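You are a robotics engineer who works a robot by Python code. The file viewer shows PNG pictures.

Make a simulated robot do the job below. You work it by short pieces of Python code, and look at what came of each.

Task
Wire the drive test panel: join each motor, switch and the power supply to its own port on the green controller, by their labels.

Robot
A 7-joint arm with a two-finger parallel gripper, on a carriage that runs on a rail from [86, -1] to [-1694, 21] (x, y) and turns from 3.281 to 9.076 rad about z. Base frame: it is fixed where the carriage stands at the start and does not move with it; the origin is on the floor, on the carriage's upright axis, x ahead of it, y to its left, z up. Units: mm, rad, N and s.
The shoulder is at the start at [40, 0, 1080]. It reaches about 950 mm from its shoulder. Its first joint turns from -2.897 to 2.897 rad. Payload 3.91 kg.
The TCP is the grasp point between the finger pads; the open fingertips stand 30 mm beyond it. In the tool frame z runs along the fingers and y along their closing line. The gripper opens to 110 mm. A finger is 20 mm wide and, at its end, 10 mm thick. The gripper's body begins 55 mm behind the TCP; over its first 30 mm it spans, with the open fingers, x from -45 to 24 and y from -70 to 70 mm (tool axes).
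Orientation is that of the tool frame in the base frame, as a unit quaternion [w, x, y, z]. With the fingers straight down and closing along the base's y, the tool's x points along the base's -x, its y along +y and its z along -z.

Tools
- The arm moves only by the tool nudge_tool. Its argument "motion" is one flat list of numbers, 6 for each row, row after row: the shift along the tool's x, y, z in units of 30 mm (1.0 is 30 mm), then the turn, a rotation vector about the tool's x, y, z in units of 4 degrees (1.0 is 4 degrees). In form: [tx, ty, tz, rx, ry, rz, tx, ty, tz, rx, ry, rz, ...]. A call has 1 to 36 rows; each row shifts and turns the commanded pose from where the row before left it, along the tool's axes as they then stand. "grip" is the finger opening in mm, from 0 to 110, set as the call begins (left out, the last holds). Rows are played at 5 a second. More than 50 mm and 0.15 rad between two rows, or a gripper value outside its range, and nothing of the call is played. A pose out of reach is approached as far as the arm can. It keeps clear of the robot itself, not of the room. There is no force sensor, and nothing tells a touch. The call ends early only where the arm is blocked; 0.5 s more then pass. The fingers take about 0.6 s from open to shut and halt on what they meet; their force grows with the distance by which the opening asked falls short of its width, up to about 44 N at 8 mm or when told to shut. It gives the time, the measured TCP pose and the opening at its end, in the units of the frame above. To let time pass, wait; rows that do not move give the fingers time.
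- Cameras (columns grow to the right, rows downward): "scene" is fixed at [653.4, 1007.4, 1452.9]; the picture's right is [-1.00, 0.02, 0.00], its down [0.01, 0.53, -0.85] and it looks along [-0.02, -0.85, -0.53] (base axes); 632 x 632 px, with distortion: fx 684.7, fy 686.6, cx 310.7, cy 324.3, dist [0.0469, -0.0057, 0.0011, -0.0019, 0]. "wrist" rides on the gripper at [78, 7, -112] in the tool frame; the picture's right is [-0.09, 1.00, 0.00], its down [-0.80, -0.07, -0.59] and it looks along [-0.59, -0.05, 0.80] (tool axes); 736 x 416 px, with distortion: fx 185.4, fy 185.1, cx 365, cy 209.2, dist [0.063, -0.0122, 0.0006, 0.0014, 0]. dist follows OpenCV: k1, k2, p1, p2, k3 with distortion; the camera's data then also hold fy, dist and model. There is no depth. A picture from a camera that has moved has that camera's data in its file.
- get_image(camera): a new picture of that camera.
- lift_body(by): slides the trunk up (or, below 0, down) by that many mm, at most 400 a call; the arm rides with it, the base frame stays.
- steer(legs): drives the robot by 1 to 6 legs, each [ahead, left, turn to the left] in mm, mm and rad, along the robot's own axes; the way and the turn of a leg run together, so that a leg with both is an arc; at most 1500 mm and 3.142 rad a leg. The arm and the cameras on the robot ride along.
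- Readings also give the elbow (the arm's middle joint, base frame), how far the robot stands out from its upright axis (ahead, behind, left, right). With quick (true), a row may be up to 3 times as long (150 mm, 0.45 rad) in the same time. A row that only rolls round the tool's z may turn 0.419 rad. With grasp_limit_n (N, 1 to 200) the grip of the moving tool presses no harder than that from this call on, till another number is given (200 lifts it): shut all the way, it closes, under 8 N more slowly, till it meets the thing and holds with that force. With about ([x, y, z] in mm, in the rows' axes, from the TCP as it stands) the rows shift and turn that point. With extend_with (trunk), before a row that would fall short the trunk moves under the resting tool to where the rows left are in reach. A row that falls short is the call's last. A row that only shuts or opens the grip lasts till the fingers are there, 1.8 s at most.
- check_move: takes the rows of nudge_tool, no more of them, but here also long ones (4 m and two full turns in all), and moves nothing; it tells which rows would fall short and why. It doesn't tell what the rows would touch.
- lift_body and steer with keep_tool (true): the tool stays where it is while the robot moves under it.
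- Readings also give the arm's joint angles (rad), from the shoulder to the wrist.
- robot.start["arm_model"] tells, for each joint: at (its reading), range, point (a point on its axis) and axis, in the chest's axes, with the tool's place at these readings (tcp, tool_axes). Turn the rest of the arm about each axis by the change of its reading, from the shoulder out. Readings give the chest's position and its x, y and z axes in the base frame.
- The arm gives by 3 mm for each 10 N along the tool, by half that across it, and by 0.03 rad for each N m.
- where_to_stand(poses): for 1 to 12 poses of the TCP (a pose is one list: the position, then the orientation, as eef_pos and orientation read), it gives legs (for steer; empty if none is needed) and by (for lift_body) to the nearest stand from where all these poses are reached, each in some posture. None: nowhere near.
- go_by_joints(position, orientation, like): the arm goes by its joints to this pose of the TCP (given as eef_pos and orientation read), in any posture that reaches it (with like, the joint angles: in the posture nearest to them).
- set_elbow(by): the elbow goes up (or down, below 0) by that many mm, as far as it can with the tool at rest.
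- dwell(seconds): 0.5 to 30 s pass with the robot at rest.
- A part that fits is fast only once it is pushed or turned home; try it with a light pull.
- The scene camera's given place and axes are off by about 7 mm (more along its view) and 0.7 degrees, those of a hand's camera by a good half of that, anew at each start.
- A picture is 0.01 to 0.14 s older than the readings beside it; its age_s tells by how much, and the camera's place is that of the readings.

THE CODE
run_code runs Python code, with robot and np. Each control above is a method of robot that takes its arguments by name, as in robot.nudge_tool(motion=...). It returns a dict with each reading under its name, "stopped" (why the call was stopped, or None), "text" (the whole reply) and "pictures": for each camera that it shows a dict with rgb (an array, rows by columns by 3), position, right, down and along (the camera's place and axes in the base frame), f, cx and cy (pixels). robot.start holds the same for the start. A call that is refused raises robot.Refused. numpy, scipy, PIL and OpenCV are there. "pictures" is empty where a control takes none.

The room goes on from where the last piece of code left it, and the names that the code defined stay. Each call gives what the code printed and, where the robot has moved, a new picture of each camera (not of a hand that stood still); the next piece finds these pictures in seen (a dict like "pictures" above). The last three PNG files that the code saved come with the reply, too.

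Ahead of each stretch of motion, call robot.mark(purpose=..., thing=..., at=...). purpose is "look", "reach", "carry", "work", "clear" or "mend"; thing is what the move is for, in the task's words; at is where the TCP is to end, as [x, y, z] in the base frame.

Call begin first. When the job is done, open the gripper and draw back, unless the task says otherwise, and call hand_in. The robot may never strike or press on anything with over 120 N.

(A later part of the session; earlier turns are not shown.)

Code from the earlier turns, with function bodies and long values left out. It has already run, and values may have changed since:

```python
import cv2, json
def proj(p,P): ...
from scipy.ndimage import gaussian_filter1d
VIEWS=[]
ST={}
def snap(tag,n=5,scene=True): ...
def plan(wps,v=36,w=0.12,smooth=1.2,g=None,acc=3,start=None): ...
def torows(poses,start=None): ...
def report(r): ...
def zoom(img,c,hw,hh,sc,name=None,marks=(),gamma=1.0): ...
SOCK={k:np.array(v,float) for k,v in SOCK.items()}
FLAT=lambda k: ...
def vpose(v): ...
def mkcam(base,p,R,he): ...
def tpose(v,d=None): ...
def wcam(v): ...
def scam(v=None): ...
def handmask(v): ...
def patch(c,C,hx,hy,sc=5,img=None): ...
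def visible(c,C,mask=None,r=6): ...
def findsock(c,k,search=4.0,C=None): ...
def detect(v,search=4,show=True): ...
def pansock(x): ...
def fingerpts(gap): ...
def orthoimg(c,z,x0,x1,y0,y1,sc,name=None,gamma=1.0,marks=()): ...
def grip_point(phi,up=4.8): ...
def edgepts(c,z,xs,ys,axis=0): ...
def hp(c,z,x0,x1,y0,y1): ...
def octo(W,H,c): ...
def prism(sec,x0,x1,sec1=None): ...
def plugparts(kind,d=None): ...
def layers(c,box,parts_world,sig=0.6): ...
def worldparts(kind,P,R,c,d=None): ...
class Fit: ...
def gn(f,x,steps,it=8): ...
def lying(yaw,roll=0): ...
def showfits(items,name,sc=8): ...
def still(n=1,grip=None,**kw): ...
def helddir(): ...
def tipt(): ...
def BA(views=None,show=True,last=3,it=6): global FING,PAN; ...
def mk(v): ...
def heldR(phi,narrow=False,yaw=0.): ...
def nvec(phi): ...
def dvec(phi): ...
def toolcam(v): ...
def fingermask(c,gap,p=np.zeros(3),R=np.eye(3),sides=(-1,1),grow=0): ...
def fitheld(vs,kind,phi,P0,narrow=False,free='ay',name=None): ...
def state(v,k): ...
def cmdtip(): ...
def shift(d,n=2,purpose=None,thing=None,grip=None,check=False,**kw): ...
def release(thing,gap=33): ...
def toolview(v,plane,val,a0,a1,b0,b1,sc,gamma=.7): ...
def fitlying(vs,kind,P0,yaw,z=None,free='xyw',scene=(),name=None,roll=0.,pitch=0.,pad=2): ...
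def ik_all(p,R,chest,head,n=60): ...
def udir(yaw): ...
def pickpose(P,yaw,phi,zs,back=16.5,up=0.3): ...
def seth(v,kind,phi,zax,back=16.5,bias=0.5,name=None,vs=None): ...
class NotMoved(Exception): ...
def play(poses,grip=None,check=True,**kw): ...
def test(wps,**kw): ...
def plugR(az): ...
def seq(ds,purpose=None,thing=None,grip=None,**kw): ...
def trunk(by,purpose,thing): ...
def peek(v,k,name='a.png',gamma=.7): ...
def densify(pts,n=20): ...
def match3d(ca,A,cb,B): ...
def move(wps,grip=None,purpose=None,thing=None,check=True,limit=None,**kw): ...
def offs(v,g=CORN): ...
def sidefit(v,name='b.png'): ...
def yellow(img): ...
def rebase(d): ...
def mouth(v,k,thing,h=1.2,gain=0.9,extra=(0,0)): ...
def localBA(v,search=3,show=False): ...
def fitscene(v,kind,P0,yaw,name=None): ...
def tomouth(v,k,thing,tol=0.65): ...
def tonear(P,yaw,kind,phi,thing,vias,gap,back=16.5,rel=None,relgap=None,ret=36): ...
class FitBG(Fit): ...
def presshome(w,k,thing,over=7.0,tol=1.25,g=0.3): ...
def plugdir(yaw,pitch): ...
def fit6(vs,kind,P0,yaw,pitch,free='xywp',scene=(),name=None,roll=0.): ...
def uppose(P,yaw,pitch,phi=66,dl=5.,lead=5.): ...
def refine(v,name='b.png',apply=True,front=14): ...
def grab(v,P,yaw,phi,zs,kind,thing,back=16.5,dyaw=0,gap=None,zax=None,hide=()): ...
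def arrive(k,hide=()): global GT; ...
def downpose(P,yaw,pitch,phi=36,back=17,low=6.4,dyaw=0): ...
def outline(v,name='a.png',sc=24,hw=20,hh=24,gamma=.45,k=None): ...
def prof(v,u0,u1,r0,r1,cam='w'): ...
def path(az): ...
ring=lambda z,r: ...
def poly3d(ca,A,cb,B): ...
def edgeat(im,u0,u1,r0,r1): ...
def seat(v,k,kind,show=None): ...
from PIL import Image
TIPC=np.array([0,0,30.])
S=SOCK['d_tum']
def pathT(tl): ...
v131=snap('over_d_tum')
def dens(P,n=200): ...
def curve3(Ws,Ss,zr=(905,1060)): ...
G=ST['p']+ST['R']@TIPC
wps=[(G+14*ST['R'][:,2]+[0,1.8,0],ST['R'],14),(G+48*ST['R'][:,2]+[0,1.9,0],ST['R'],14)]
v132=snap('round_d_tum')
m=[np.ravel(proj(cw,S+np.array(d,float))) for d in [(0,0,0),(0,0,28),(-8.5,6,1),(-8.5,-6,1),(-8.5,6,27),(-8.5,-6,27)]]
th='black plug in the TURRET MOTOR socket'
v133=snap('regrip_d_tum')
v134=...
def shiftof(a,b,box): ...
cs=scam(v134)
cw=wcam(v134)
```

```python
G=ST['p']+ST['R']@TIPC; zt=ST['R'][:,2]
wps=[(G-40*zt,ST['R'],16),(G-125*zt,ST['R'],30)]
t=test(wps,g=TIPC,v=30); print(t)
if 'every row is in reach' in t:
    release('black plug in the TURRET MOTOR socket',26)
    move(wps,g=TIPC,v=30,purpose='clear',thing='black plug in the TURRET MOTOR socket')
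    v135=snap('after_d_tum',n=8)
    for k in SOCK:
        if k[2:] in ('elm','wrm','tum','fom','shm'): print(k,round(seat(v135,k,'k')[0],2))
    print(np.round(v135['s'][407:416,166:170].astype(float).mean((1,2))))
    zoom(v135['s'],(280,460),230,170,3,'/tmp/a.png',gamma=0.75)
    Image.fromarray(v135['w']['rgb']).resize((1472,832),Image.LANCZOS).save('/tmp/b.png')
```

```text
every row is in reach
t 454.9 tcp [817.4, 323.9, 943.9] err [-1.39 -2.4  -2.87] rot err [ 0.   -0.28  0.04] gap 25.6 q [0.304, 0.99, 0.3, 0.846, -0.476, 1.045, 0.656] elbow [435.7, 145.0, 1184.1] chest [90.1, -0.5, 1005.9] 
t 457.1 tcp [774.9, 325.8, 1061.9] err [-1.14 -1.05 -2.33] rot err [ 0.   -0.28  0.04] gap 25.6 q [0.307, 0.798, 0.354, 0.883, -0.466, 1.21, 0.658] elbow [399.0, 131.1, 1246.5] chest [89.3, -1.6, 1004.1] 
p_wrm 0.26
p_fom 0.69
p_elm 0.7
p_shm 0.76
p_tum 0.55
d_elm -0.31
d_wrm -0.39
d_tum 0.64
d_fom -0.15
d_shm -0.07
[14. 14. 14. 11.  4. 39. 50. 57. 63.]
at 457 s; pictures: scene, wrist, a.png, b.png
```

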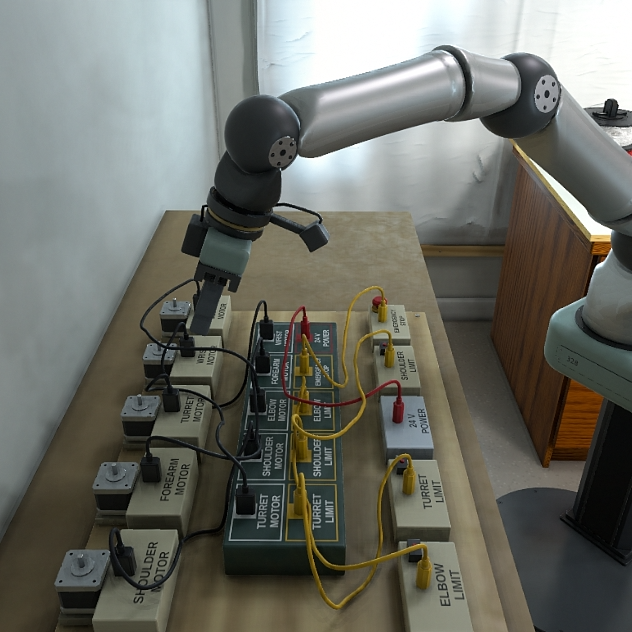

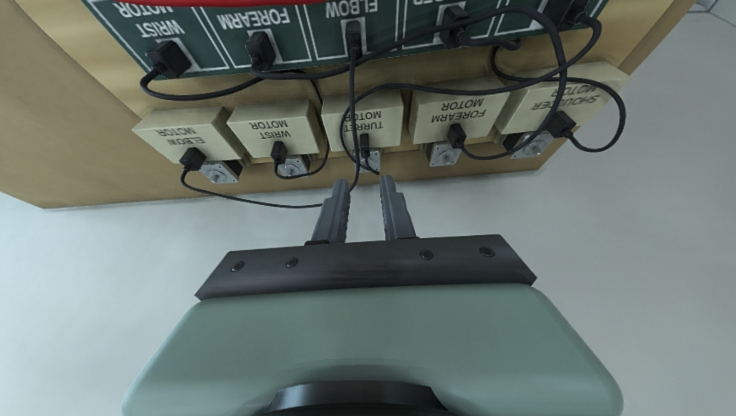

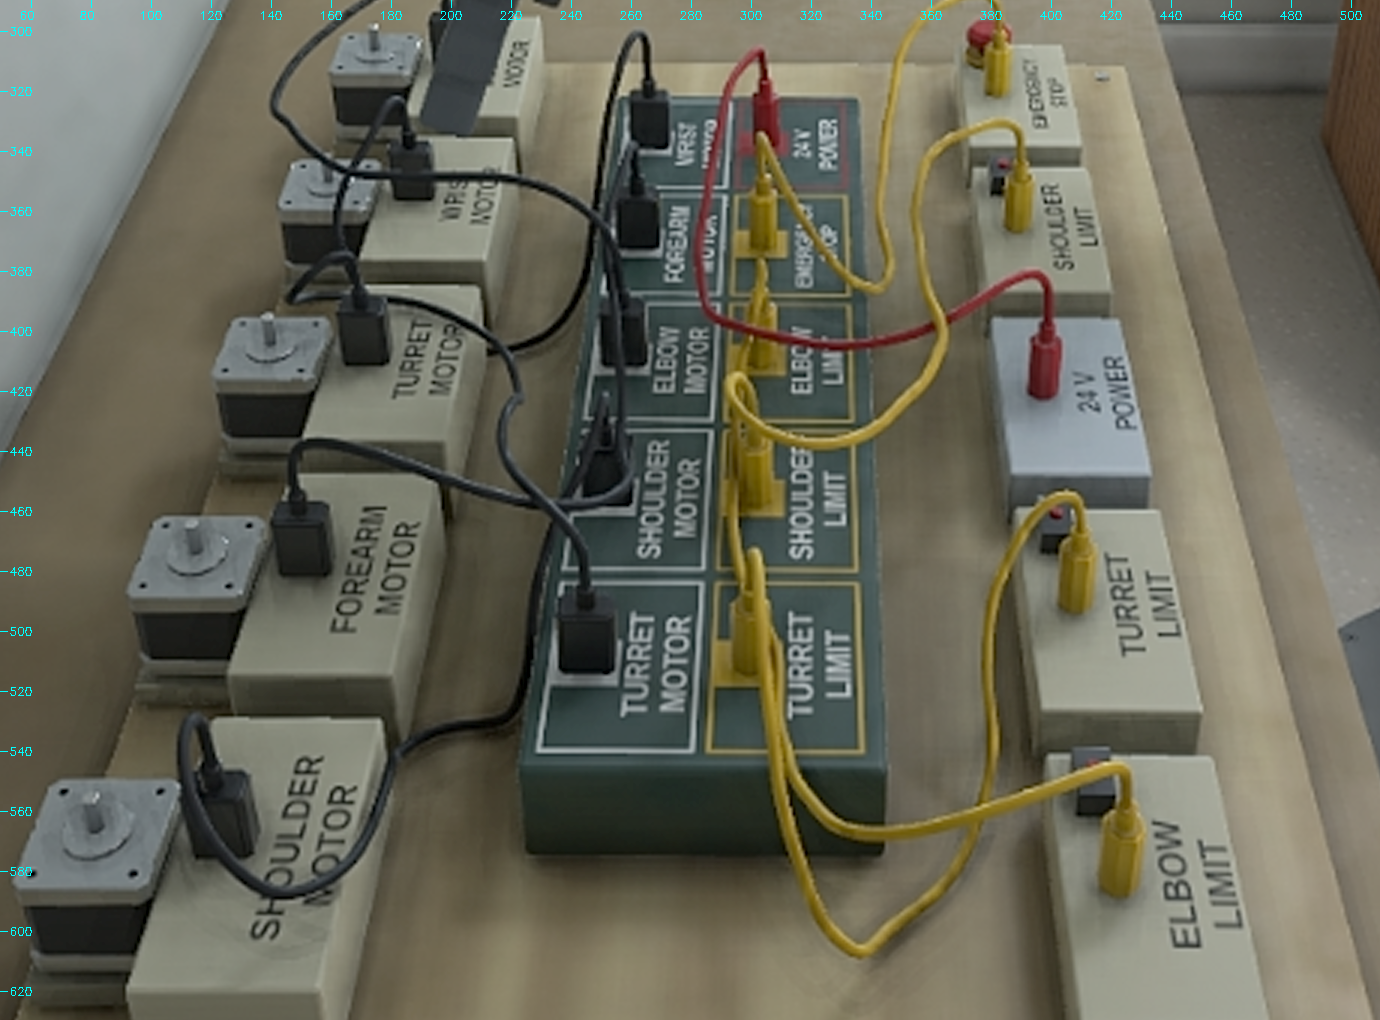

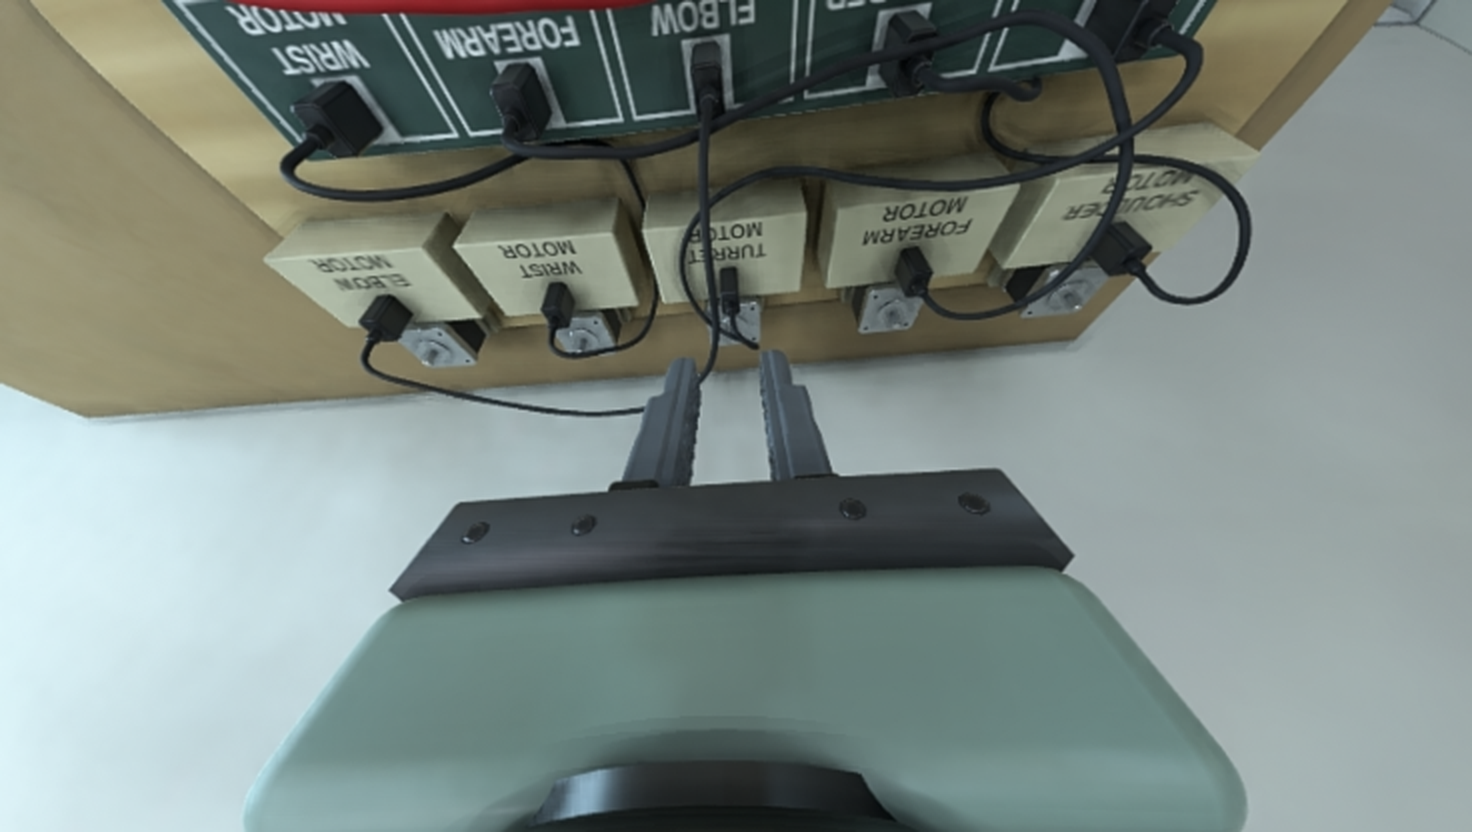

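```python
Sx=np.mean([robot.get_image(camera='scene')['pictures']['scene']['rgb'].astype(float) for i in range(24)],0)
cs=scam(v135)
keys=['d_wrm','d_tum','d_fom','d_shm','p_wrm','p_fom','p_elm','p_tum']
tiles=[];tiles0=[]
early=[v for v in VIEWS if 's' in v][0]; print(early['tag'])
def rect(im,k):
    # picture of the plane of the plug's near face: x right, z up, 0.1 mm a pixel
    Sk=SOCK[k]; xs=np.arange(14,-14,-0.1); zs=np.arange(40,-10,-0.1); X,Z=np.meshgrid(xs,zs)
    P=np.c_[Sk[0]+X.ravel(),np.full(X.size,Sk[1]+6.0),Sk[2]+Z.ravel()]; q=proj(cs,P).astype(np.float32)
    return cv2.remap(im.astype(np.float32),q[:,0].reshape(X.shape),q[:,1].reshape(X.shape),cv2.INTER_CUBIC),xs,zs
for k in keys:
    for im,T in ((Sx,tiles),(early['s'],tiles0)):
        o,xs,zs=rect(im,k); o8=np.clip(255*(np.clip(o,0,255)/160)**0.6,0,255).astype(np.uint8)
        for z in (0,27): i=int((40-z)*10); o8[i,:25]=(255,0,255); o8[i,-25:]=(255,0,255)
        cv2.putText(o8,k,(5,18),0,0.6,(0,255,255),1); T.append(o8)
    o,xs,zs=rect(Sx,k); g=o.mean(2)[:,(np.abs(xs)<5)].mean(1); d=np.gradient(gaussian_filter1d(g,3))
    lo=(zs<4)&(zs>-3); w=np.clip(d*lo,0,None); w=np.where(w>0.4*w.max(),w,0); zb=(w*zs).sum()/w.sum()
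    hi=(zs<30)&(zs>22); w=np.clip(-d*hi,0,None); w=np.where(w>0.4*w.max(),w,0); ztp=(w*zs).sum()/w.sum()
    o0,_,_=rect(early['s'],k); g0=o0.mean(2)[:,(np.abs(xs)<4)].mean(1); m=(zs<12)&(zs>-3); w=np.clip(np.percentile(g0[m],80)-g0,0,None)*m; w=np.where(w>0.3*w.max(),w,0); zh=(w*zs).sum()/w.sum()
    exp=6.0*(cs['position'][2]-SOCK[k][2])/(cs['position'][1]-SOCK[k][1])
    print(k,'bottom %.2f top %.2f  hole %.2f (expected %.2f)'%(zb,ztp,zh,exp))
Image.fromarray(np.vstack([np.hstack(tiles[:5]),np.hstack(tiles0[:5])])).save('/tmp/a.png')
```

```text
start
d_wrm bottom 0.18 top 26.56  hole 4.02 (expected 4.08)
d_tum bottom 0.31 top 28.57  hole 4.84 (expected 4.81)
d_fom bottom 0.00 top 27.28  hole 5.78 (expected 5.86)
d_shm bottom 0.24 top 24.53  hole 7.57 (expected 7.48)
p_wrm bottom -0.17 top 26.92  hole 5.77 (expected 3.87)
p_fom bottom -0.10 top 27.53  hole 4.77 (expected 4.29)
p_elm bottom 0.15 top 27.40  hole 4.88 (expected 4.82)
p_tum bottom 0.30 top 27.36  hole 6.41 (expected 6.39)
at 457 s; pictures: a.png
```

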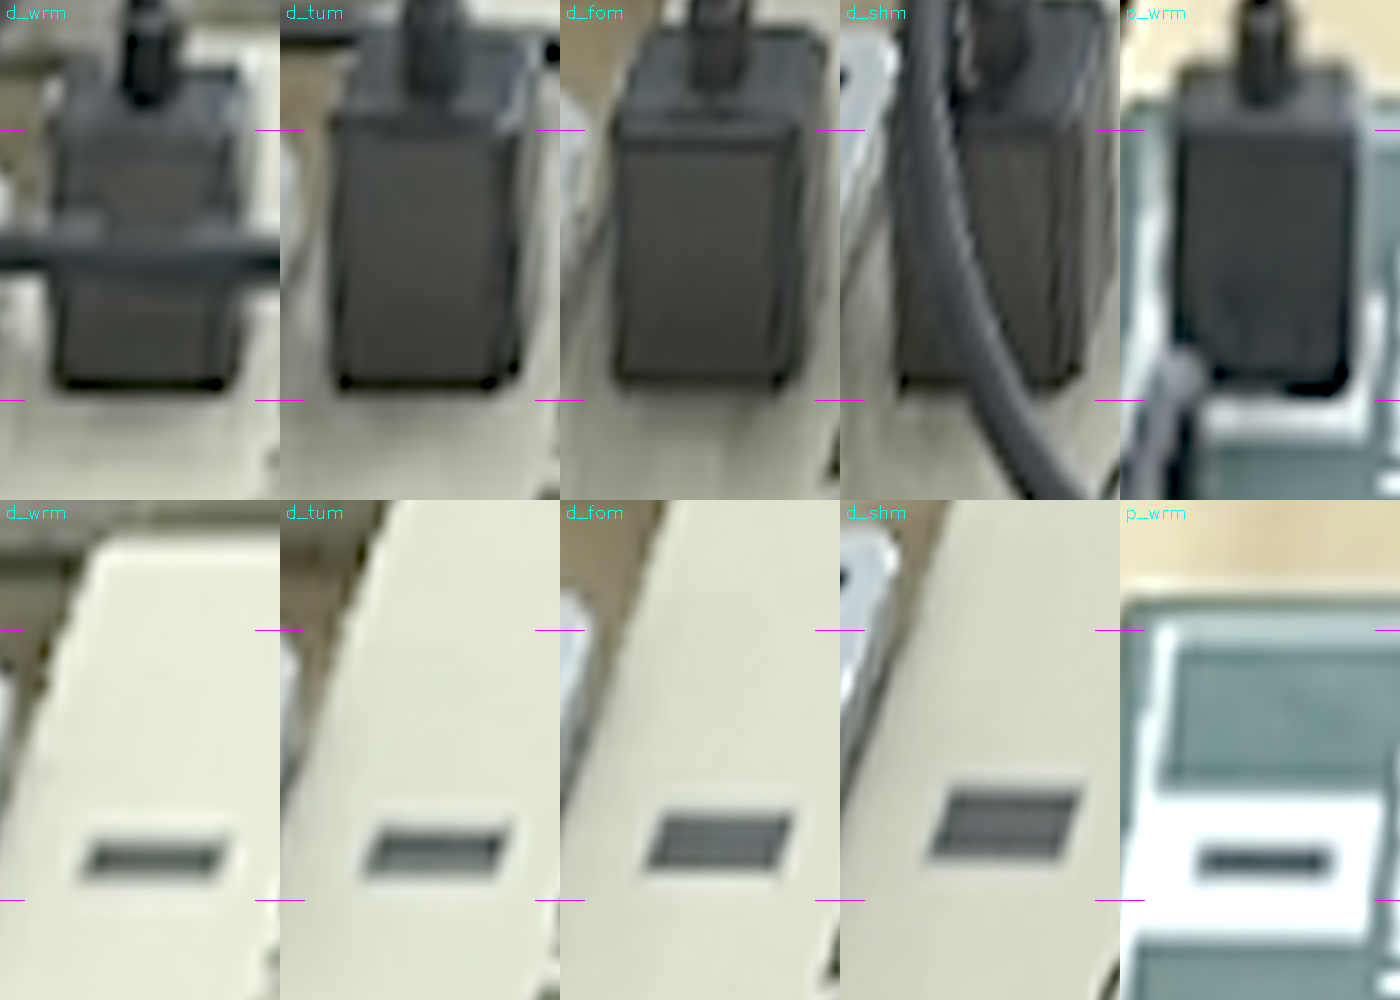

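```python
wps=[(np.array([690,322,1165.]),ST['R'])]
t=test(wps,g=TIPC,v=36); print(t)
if 'every row is in reach' in t:
    move(wps,g=TIPC,v=36,grip=80,purpose='clear',thing='the wired drive test panel')
    v136=snap('final',n=12)
    zoom(v136['s'],(250,455),210,180,3.4,'/tmp/a.png',gamma=0.75)
    Image.fromarray(v136['w']['rgb']).resize((1472,832),Image.LANCZOS).save('/tmp/b.png')
    cs=scam(v136); ks=['d_estop','d_shl','d_24v','d_tul','d_ell','p_24v','p_estop','p_ell','p_shl','p_tul','p_wrm','p_fom','p_elm','p_shm','p_tum','d_elm','d_wrm','d_tum','d_fom','d_shm']; T=[]
    for k in ks:
        o,xs,zs=rect(v136['s'],k); o8=np.clip(255*(np.clip(o,0,255)/200)**0.65,0,255).astype(np.uint8); o8[400,:25]=(255,0,255); o8[400,-25:]=(255,0,255)
        o8=cv2.resize(o8,None,fx=0.55,fy=0.55,interpolation=cv2.INTER_AREA); cv2.putText(o8,k,(5,18),0,0.55,(0,255,255),1); T.append(o8)
    Image.fromarray(np.vstack([np.hstack(T[:10]),np.hstack(T[10:])])).save('/tmp/c.png')
```

```text
every row is in reach
t 459.1 tcp [676.8, 322.6, 1192.3] err [-2.94  0.47 -0.89] rot err [ 0.   -0.28  0.04] gap 79.8 q [0.284, 0.508, 0.368, 1.014, -0.4, 1.37, 0.688] elbow [318.0, 107.9, 1320.0] chest [89.3, -1.6, 1004.1]
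at 459 s; pictures: scene, wrist, a.png, b.png, c.png
```

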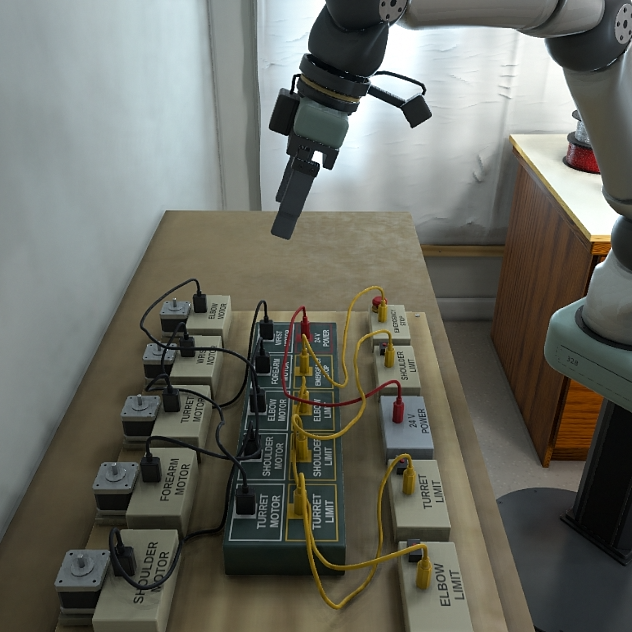

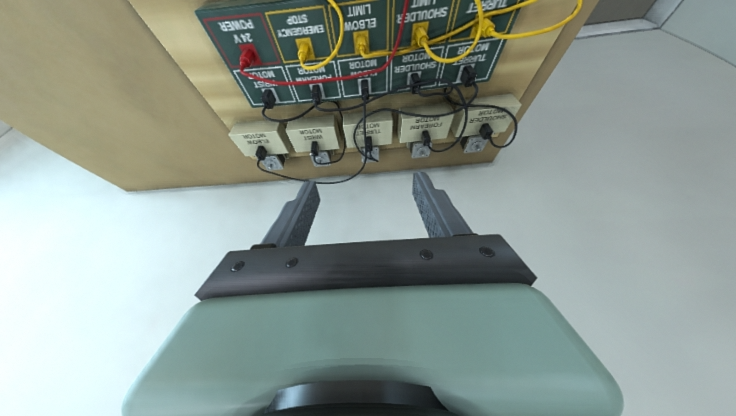

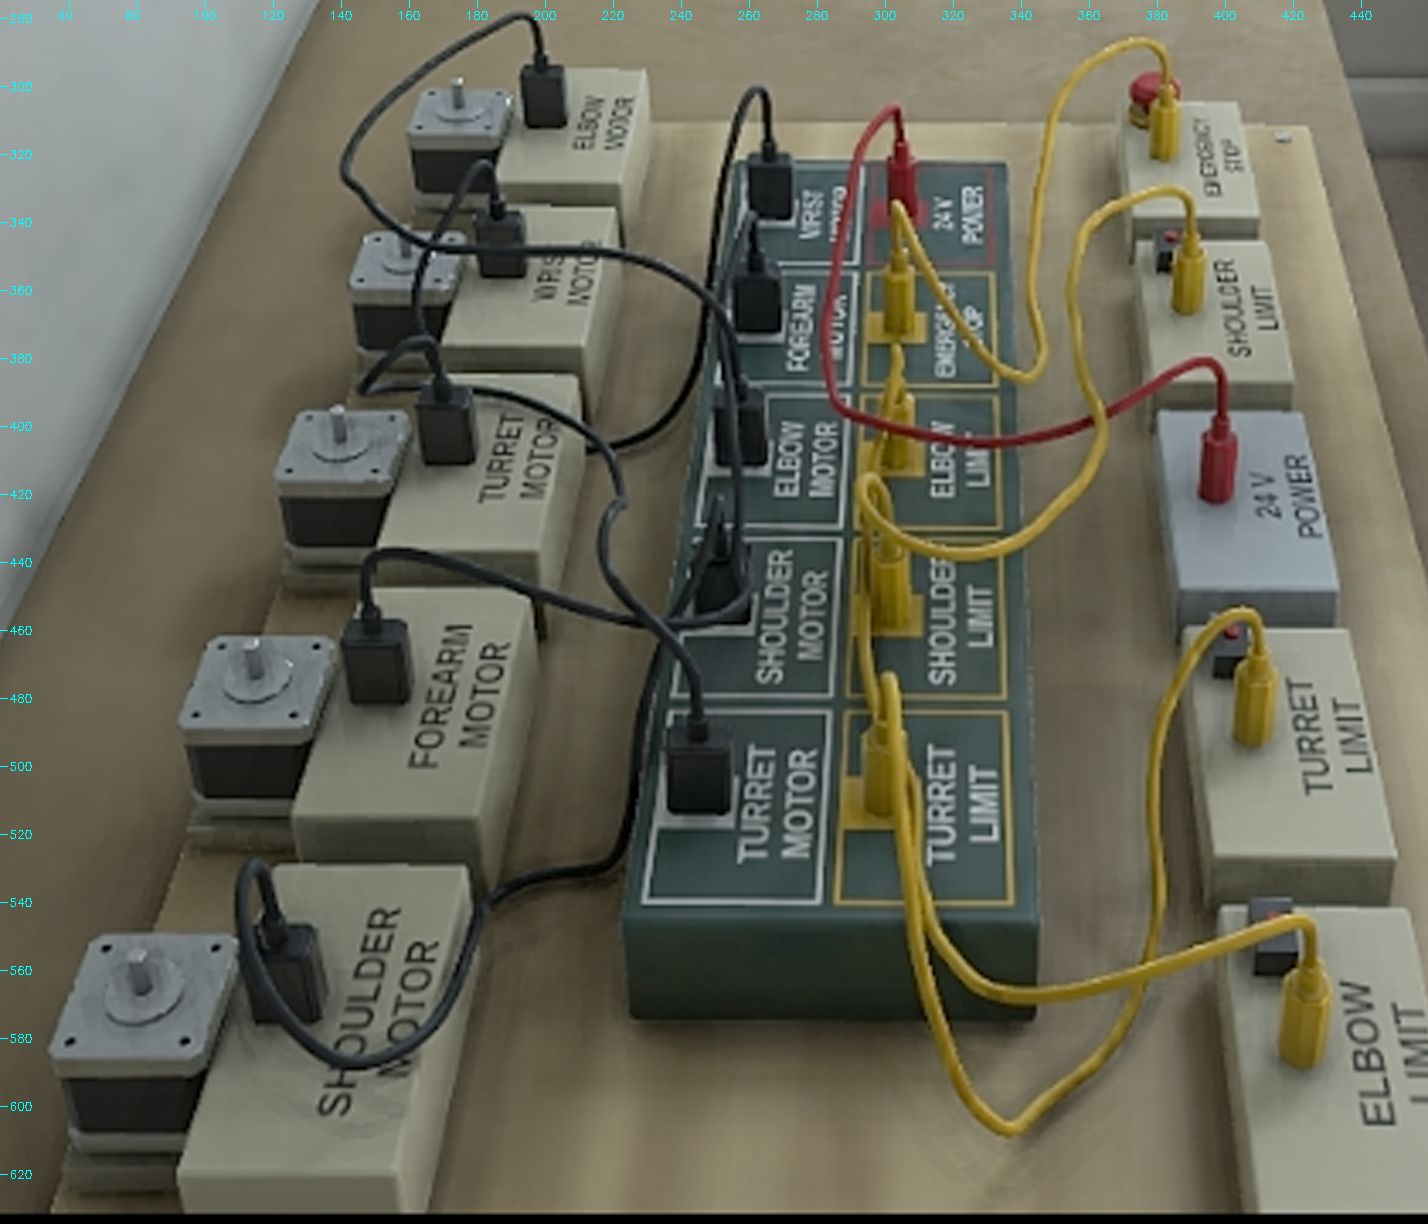

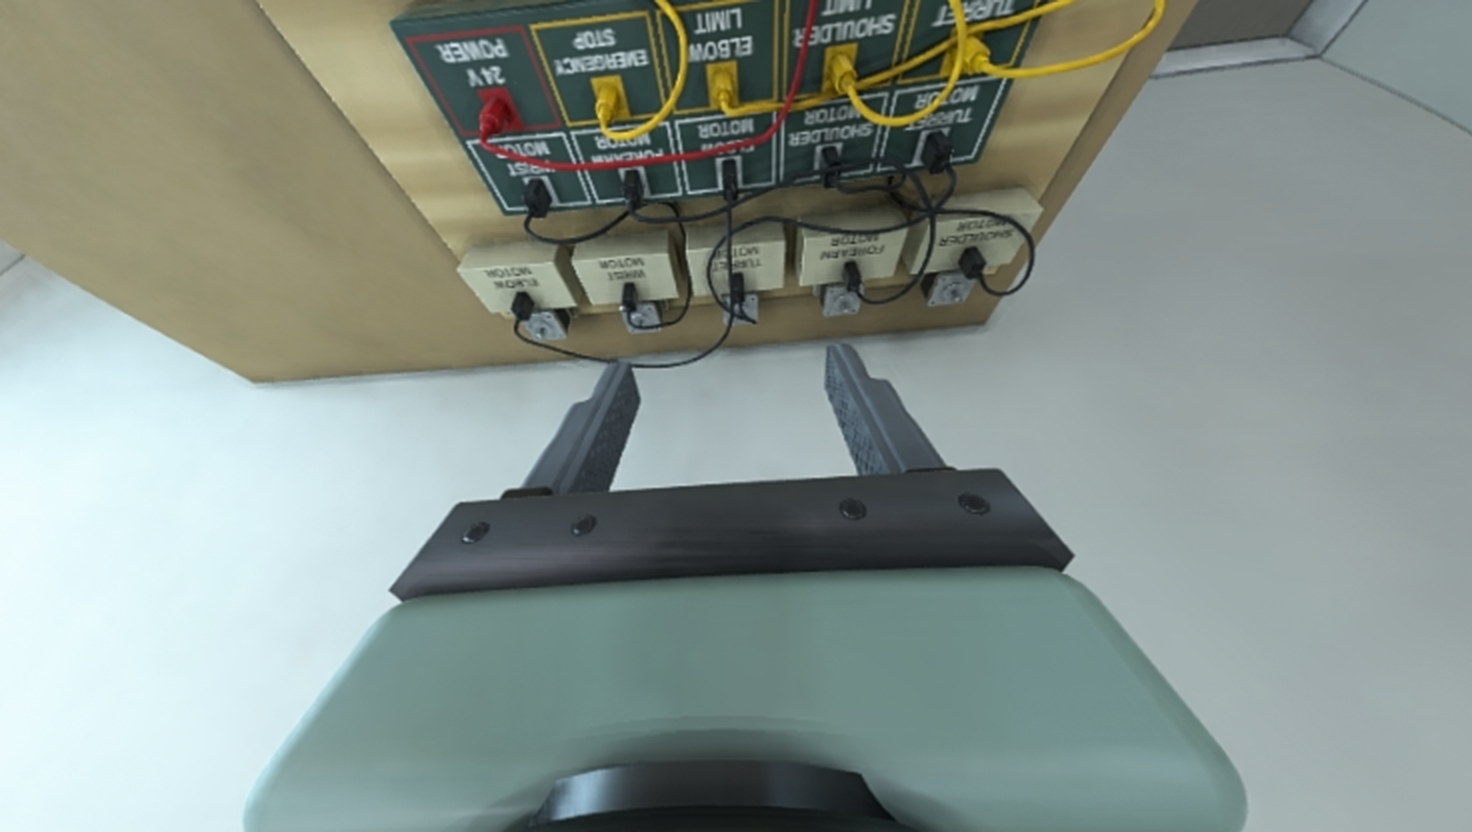

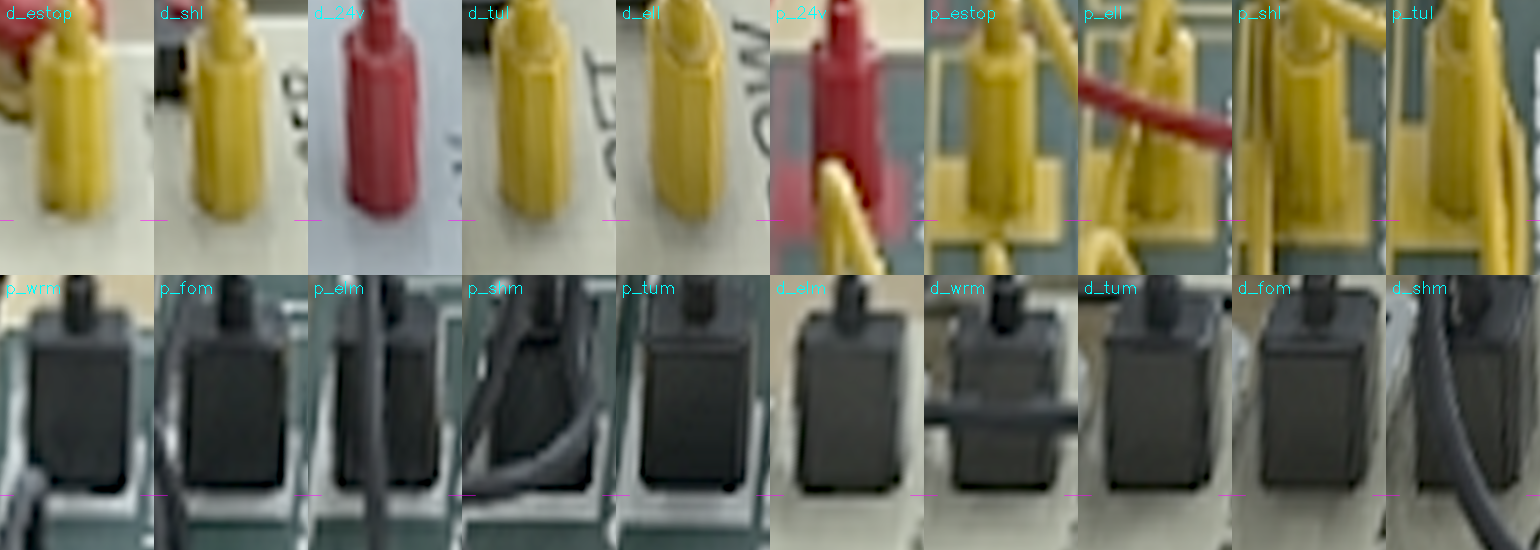

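Request:
hand_in()

```text
Handed in.
```

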